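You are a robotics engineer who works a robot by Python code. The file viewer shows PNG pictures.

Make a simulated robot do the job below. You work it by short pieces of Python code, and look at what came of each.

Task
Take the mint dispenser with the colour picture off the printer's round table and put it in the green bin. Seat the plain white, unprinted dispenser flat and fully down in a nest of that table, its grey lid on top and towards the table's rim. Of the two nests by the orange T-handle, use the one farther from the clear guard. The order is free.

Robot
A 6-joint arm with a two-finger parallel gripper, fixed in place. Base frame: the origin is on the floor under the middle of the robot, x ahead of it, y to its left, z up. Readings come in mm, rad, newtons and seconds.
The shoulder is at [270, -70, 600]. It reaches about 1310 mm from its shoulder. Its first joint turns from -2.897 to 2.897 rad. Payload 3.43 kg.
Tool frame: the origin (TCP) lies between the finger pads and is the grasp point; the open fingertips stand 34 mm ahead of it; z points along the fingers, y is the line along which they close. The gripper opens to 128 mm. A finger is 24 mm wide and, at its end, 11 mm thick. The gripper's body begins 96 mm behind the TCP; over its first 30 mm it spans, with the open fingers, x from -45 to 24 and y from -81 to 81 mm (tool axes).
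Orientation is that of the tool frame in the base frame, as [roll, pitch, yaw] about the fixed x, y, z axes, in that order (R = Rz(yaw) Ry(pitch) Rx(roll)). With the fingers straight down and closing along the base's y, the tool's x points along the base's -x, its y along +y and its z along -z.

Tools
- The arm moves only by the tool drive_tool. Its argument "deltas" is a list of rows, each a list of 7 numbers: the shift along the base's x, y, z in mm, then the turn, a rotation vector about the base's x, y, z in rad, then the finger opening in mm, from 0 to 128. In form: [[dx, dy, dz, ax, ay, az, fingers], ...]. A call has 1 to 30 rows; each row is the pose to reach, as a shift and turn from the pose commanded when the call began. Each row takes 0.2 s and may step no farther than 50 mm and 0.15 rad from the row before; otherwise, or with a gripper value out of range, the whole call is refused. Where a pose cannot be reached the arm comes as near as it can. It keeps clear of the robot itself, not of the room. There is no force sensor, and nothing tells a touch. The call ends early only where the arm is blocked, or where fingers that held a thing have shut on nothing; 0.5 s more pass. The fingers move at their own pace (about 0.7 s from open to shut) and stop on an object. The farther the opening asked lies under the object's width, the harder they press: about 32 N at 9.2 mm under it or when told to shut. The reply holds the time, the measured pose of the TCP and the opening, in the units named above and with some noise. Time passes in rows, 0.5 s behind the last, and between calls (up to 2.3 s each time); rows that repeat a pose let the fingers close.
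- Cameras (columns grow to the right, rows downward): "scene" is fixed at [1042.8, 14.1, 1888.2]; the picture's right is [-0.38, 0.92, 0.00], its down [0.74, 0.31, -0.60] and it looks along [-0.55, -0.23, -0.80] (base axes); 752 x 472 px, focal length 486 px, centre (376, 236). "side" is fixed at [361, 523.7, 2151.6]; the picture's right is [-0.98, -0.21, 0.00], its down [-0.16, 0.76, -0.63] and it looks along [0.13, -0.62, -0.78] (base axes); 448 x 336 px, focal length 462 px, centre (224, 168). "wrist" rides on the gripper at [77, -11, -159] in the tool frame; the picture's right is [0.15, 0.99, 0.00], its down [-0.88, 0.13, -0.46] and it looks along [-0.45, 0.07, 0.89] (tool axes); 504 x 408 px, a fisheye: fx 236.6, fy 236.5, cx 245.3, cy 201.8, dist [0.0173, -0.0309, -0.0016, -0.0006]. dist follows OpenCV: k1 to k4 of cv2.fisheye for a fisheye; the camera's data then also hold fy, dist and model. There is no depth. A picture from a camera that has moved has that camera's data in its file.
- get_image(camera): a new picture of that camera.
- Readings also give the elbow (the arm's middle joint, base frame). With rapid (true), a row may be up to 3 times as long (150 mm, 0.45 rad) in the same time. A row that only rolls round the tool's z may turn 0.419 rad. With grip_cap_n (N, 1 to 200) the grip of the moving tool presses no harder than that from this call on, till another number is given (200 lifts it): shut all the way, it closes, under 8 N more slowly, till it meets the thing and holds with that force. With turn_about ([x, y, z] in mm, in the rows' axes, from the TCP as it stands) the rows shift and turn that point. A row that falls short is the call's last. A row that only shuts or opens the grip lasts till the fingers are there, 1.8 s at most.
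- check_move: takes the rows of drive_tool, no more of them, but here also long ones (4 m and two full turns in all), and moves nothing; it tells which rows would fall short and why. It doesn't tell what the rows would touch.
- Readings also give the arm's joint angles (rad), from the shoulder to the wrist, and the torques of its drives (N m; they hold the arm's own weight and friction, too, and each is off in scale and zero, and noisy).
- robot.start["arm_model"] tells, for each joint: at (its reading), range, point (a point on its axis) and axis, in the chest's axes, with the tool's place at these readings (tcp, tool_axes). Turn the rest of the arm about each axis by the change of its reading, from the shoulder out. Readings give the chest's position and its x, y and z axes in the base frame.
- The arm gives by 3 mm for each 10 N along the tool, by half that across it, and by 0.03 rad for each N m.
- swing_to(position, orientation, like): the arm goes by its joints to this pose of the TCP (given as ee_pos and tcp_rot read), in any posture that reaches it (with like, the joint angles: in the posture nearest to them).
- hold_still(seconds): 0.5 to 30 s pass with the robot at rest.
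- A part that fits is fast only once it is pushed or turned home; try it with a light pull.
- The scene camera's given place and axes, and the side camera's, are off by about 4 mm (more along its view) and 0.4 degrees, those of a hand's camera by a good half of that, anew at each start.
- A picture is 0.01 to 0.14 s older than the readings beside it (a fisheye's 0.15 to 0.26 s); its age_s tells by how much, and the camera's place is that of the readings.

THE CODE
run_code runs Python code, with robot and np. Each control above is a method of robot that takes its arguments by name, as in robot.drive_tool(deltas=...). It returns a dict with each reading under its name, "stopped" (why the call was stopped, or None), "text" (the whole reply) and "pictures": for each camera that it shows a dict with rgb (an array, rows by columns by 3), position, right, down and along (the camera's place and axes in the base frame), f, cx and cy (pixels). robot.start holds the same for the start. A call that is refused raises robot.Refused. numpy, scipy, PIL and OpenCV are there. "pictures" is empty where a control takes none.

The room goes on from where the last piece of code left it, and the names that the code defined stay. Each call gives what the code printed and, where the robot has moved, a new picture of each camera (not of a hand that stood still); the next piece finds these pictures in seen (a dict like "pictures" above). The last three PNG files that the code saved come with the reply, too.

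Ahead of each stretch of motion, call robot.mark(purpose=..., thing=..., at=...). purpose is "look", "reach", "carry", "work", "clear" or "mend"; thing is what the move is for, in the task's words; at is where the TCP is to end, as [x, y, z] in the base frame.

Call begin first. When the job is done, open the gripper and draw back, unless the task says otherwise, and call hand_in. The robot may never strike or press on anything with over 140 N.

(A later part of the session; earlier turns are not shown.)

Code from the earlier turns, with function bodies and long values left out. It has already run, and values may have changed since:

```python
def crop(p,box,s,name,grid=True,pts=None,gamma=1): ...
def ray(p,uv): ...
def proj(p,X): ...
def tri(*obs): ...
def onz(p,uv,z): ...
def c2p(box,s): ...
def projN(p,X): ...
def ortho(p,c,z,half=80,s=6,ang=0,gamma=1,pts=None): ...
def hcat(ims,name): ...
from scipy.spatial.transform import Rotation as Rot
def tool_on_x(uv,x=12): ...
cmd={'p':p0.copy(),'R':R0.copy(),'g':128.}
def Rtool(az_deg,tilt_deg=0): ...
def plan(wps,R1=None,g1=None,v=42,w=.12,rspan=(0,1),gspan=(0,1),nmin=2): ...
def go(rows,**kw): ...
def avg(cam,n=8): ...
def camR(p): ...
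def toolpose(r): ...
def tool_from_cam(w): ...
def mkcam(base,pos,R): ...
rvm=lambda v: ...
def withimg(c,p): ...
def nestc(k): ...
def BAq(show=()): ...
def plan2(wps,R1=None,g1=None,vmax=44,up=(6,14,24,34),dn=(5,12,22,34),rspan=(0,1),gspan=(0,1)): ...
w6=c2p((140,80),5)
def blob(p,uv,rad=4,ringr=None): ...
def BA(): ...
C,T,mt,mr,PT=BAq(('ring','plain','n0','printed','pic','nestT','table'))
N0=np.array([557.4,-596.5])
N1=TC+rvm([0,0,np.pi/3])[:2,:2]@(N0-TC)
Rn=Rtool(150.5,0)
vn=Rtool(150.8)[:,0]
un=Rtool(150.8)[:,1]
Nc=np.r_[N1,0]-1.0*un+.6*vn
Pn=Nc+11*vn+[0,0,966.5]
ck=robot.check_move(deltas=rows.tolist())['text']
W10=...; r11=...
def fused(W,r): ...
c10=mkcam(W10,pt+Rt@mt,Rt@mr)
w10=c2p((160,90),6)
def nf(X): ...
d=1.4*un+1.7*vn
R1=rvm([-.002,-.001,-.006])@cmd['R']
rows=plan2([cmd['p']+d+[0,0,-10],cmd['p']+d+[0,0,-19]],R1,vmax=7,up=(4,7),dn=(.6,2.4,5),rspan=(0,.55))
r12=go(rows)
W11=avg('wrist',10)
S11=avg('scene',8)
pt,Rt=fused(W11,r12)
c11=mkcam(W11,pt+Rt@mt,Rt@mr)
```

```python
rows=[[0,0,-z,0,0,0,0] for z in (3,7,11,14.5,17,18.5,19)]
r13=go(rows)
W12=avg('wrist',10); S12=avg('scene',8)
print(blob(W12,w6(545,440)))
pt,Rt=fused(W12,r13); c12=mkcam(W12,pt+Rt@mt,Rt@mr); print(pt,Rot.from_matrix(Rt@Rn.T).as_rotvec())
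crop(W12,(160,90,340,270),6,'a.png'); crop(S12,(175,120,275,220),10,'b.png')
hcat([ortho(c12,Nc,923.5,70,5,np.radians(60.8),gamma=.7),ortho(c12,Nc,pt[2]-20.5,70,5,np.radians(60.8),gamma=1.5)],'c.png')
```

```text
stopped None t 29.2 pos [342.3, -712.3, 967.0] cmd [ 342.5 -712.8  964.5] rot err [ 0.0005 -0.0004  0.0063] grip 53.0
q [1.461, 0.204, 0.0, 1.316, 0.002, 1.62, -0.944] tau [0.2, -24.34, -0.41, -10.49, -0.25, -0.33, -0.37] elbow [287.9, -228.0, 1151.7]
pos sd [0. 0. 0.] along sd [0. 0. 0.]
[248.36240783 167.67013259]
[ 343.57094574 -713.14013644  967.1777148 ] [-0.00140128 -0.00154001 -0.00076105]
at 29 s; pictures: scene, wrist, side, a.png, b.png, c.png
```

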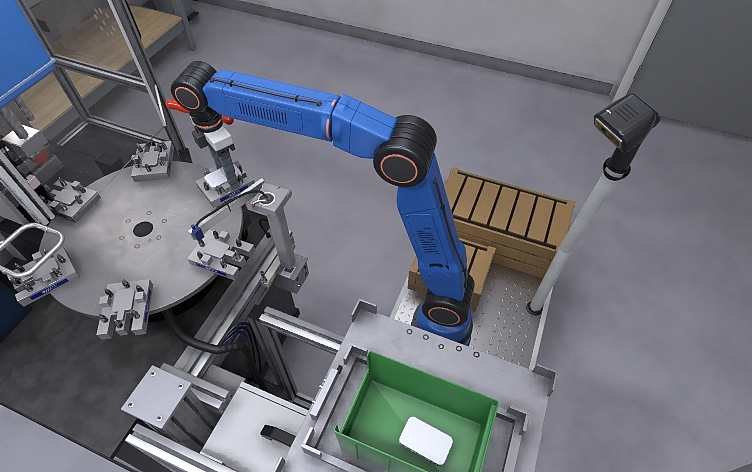

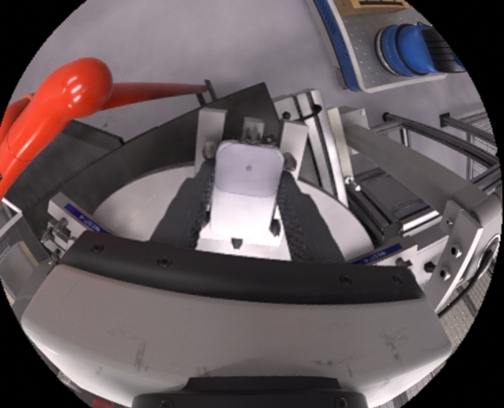

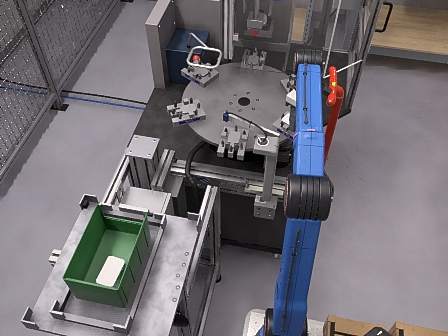

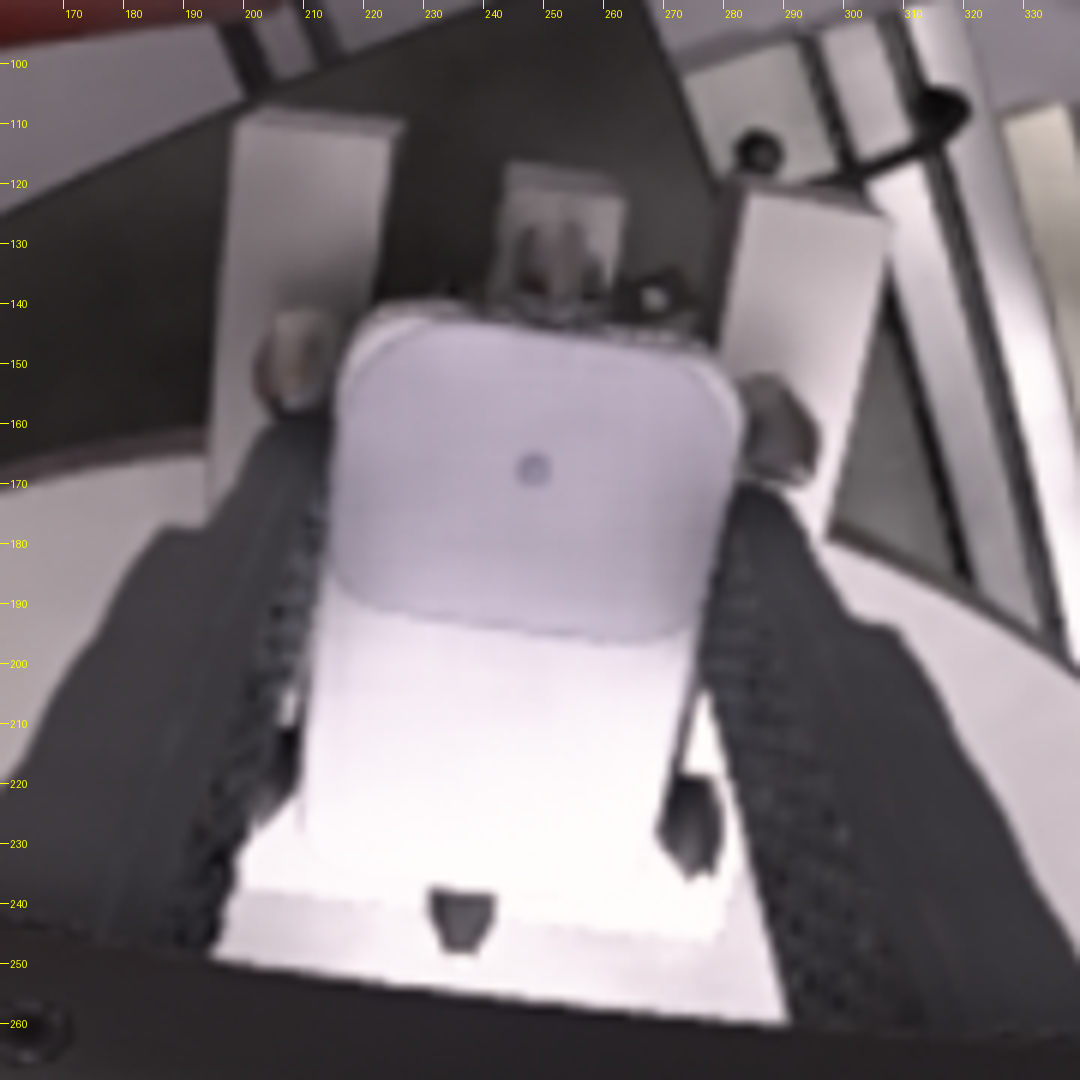

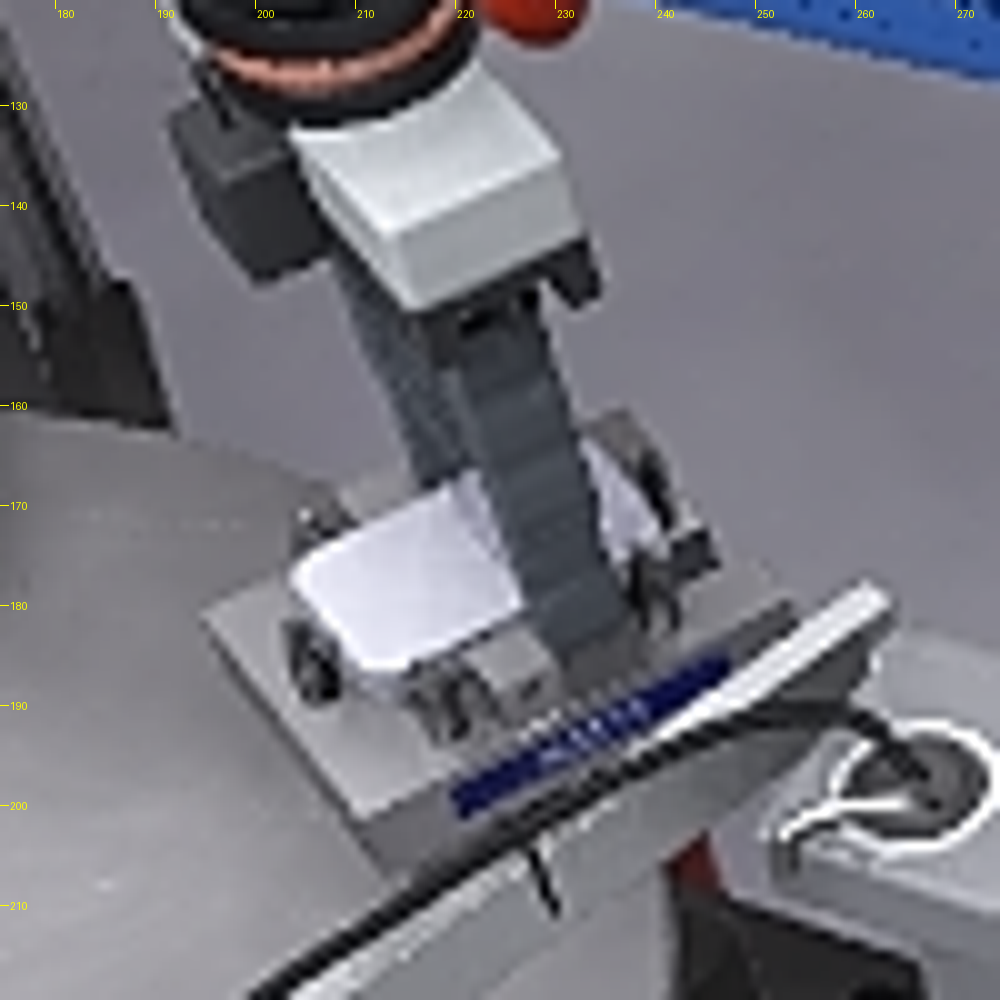

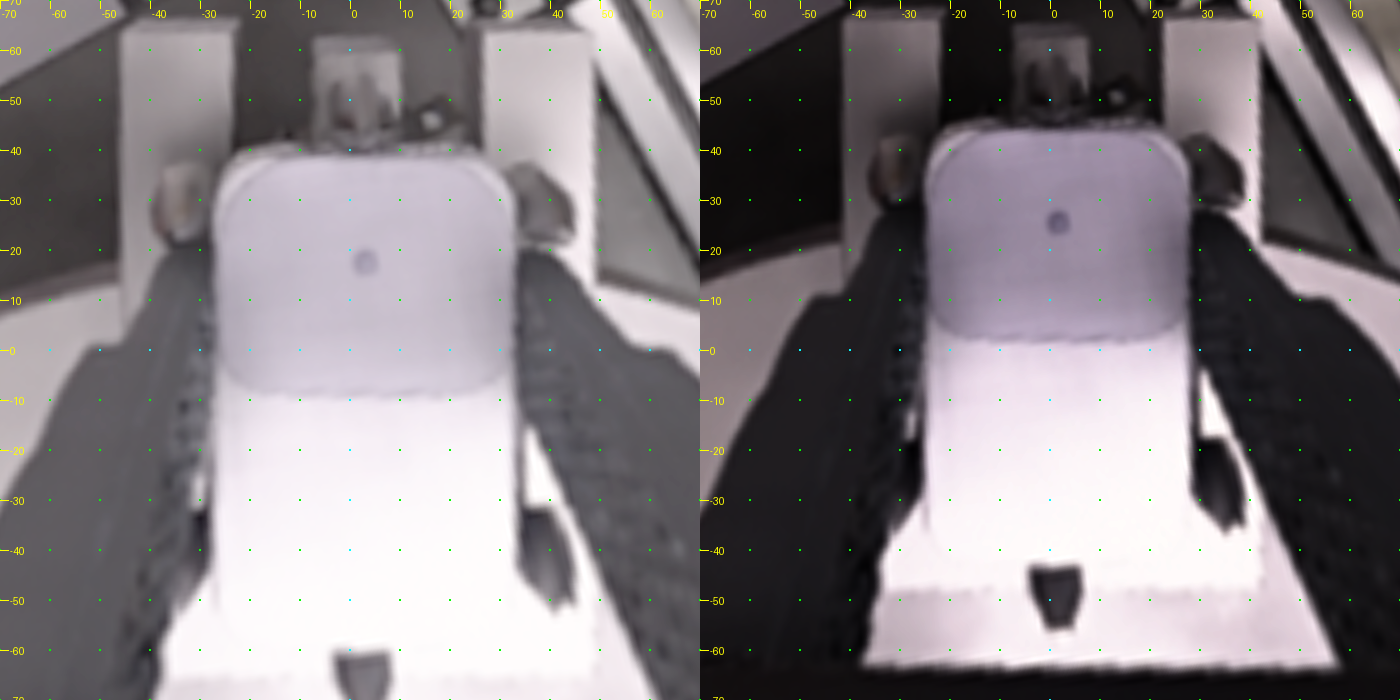

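```python
robot.mark(purpose='clear',thing='plain white, unprinted dispenser',at=[360,-700,1125])
r14=go([[0,0,0,0,0,0,66],[0,0,1,0,0,0,66]])
if r14['gripper_width']<58: r14=robot.hold_still(seconds=.5); print(r14['gripper_width'])
W13=avg('wrist',6); print(blob(W13,w6(545,440)))
if r14['gripper_width']>58:
    c=cmd['p']
    rows=plan2([c+[0,0,30],c+[0,0,60],(360,-700,1125)],vmax=34,up=(6,13,22,30),dn=(1,7,18))
    r15=go(rows)
    W14=avg('wrist',10); S14=avg('scene',10); D14=avg('side',8)
    pt,Rt=fused(W14,r15); c14=mkcam(W14,pt+Rt@mt,Rt@mr)
    crop(W14,(195,85,305,195),9,'a.png'); crop(S14,(175,140,275,220),10,'b.png')
    hcat([ortho(c14,Nc,946.5,70,5,np.radians(60.8),gamma=1.3),ortho(withimg(C['S'],S14),Nc,946.5,70,5,np.radians(60.8))],'c.png')
```

```text
stopped None t 30.2 pos [341.8, -713.4, 965.8] cmd [ 342.5 -712.8  965.5] rot err [0.0015 0.0013 0.0043] grip 66.4
q [1.461, 0.204, 0.0, 1.318, 0.002, 1.618, -0.944] tau [1.62, -27.4, -0.28, -13.51, -0.6, -0.3, -0.36] elbow [287.9, -228.0, 1151.7]
pos sd [0. 0. 0.] along sd [0. 0. 0.]
[247.96988322 168.80696449]
rows 9 max step 33.5 0.0
stopped None t 32.3 pos [359.4, -701.3, 1124.8] cmd [ 360. -700. 1125.] rot err [0.0015 0.0013 0.0043] grip 66.4
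q [1.431, 0.295, 0.0, 0.845, 0.0, 2.0, -0.913] tau [1.2, -29.64, -0.1, -11.28, -0.57, -0.32, -0.32] elbow [298.3, -276.6, 1132.5]
pos sd [0. 0. 0.] along sd [0. 0. 0.]
at 32 s; pictures: scene, wrist, side, a.png, b.png, c.png
```

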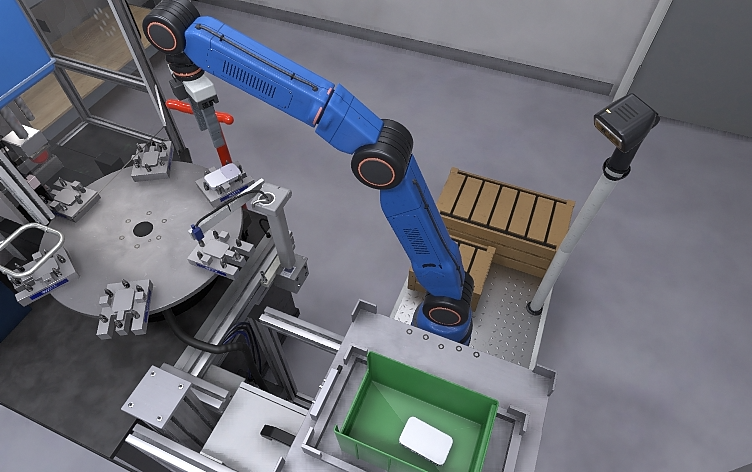

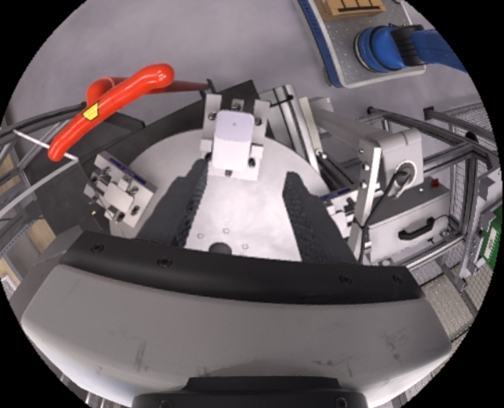

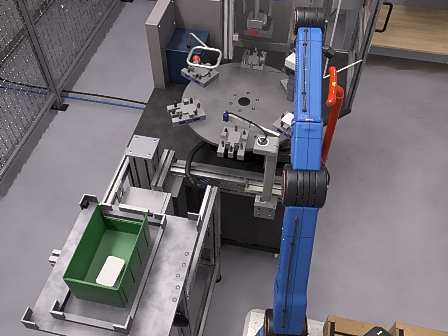

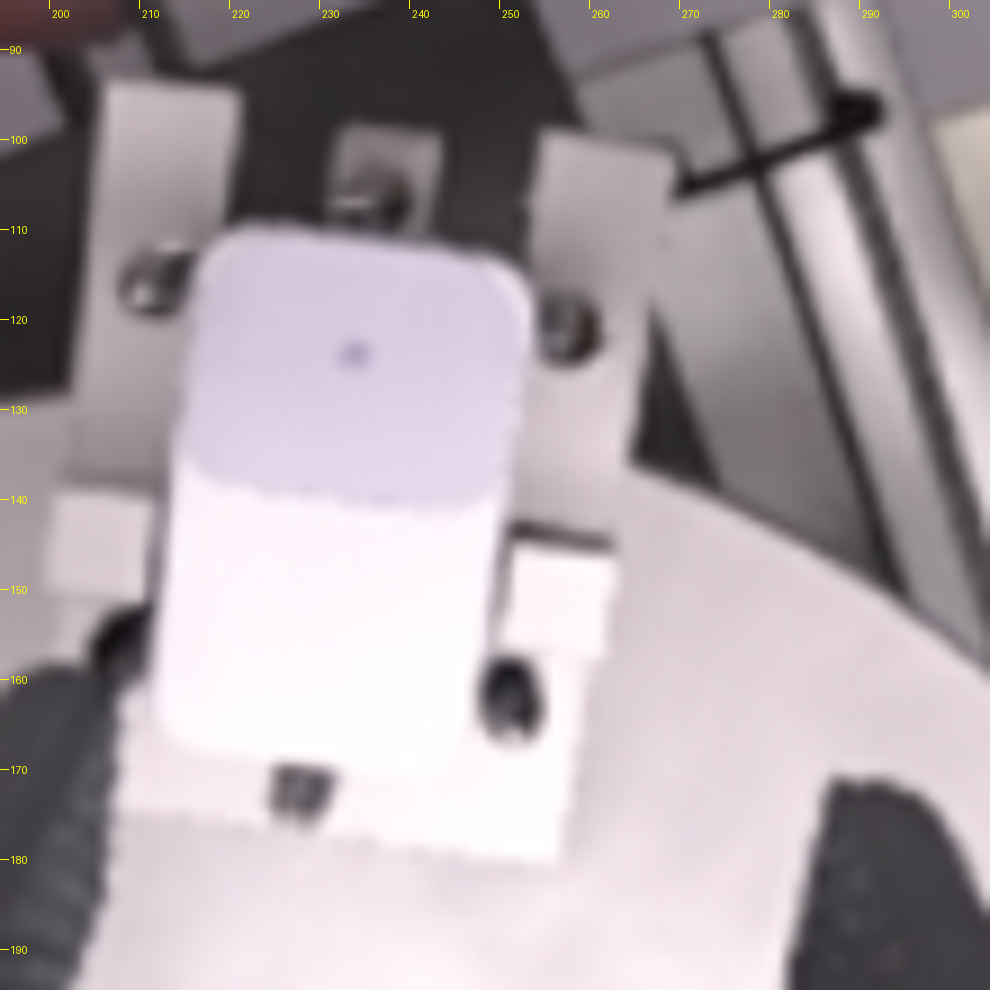

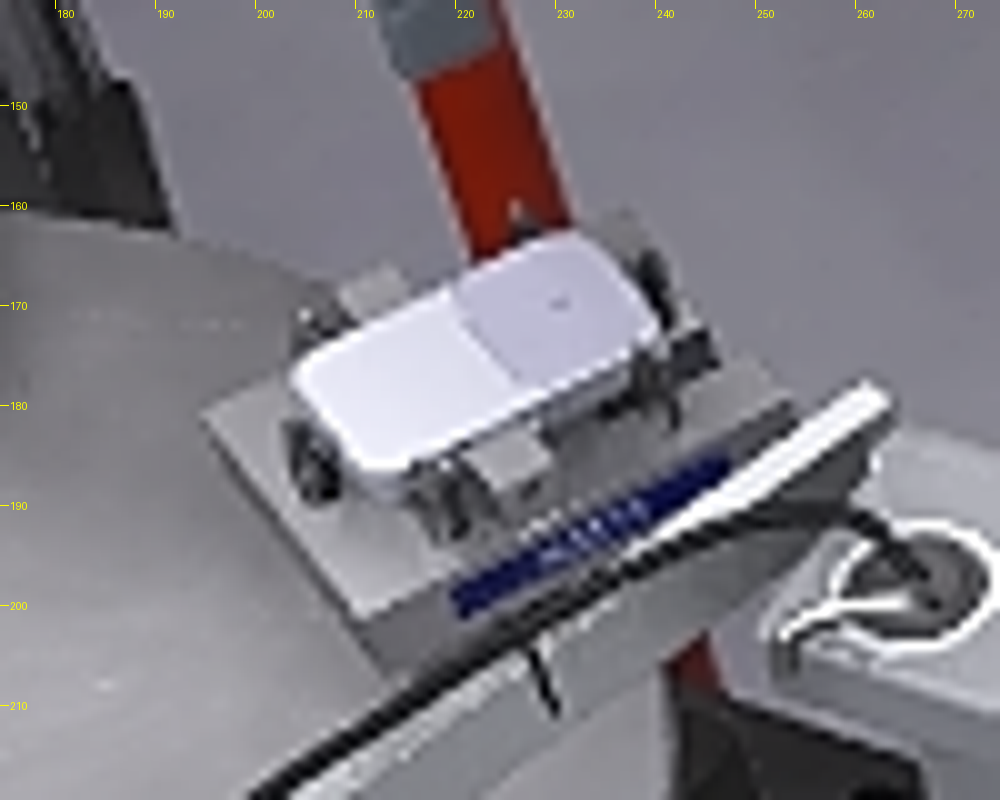

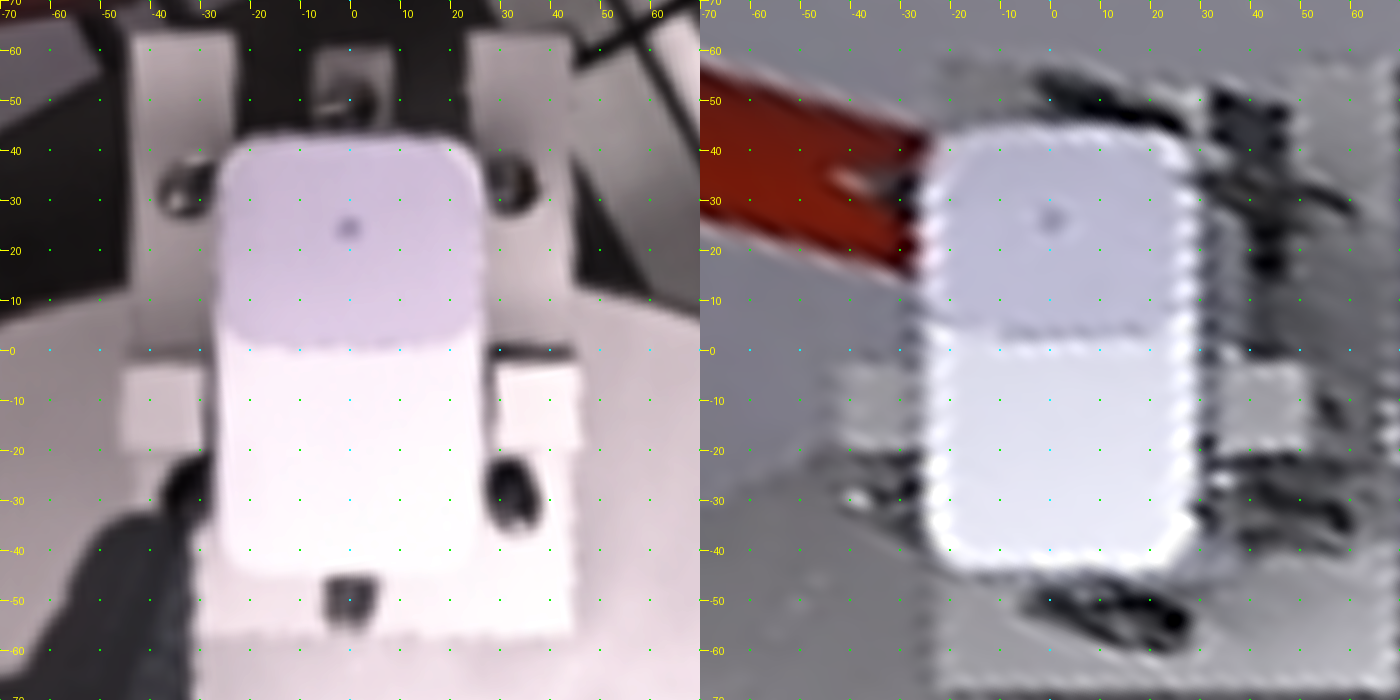

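Request:
hand_in()

```text
Handed in.
```

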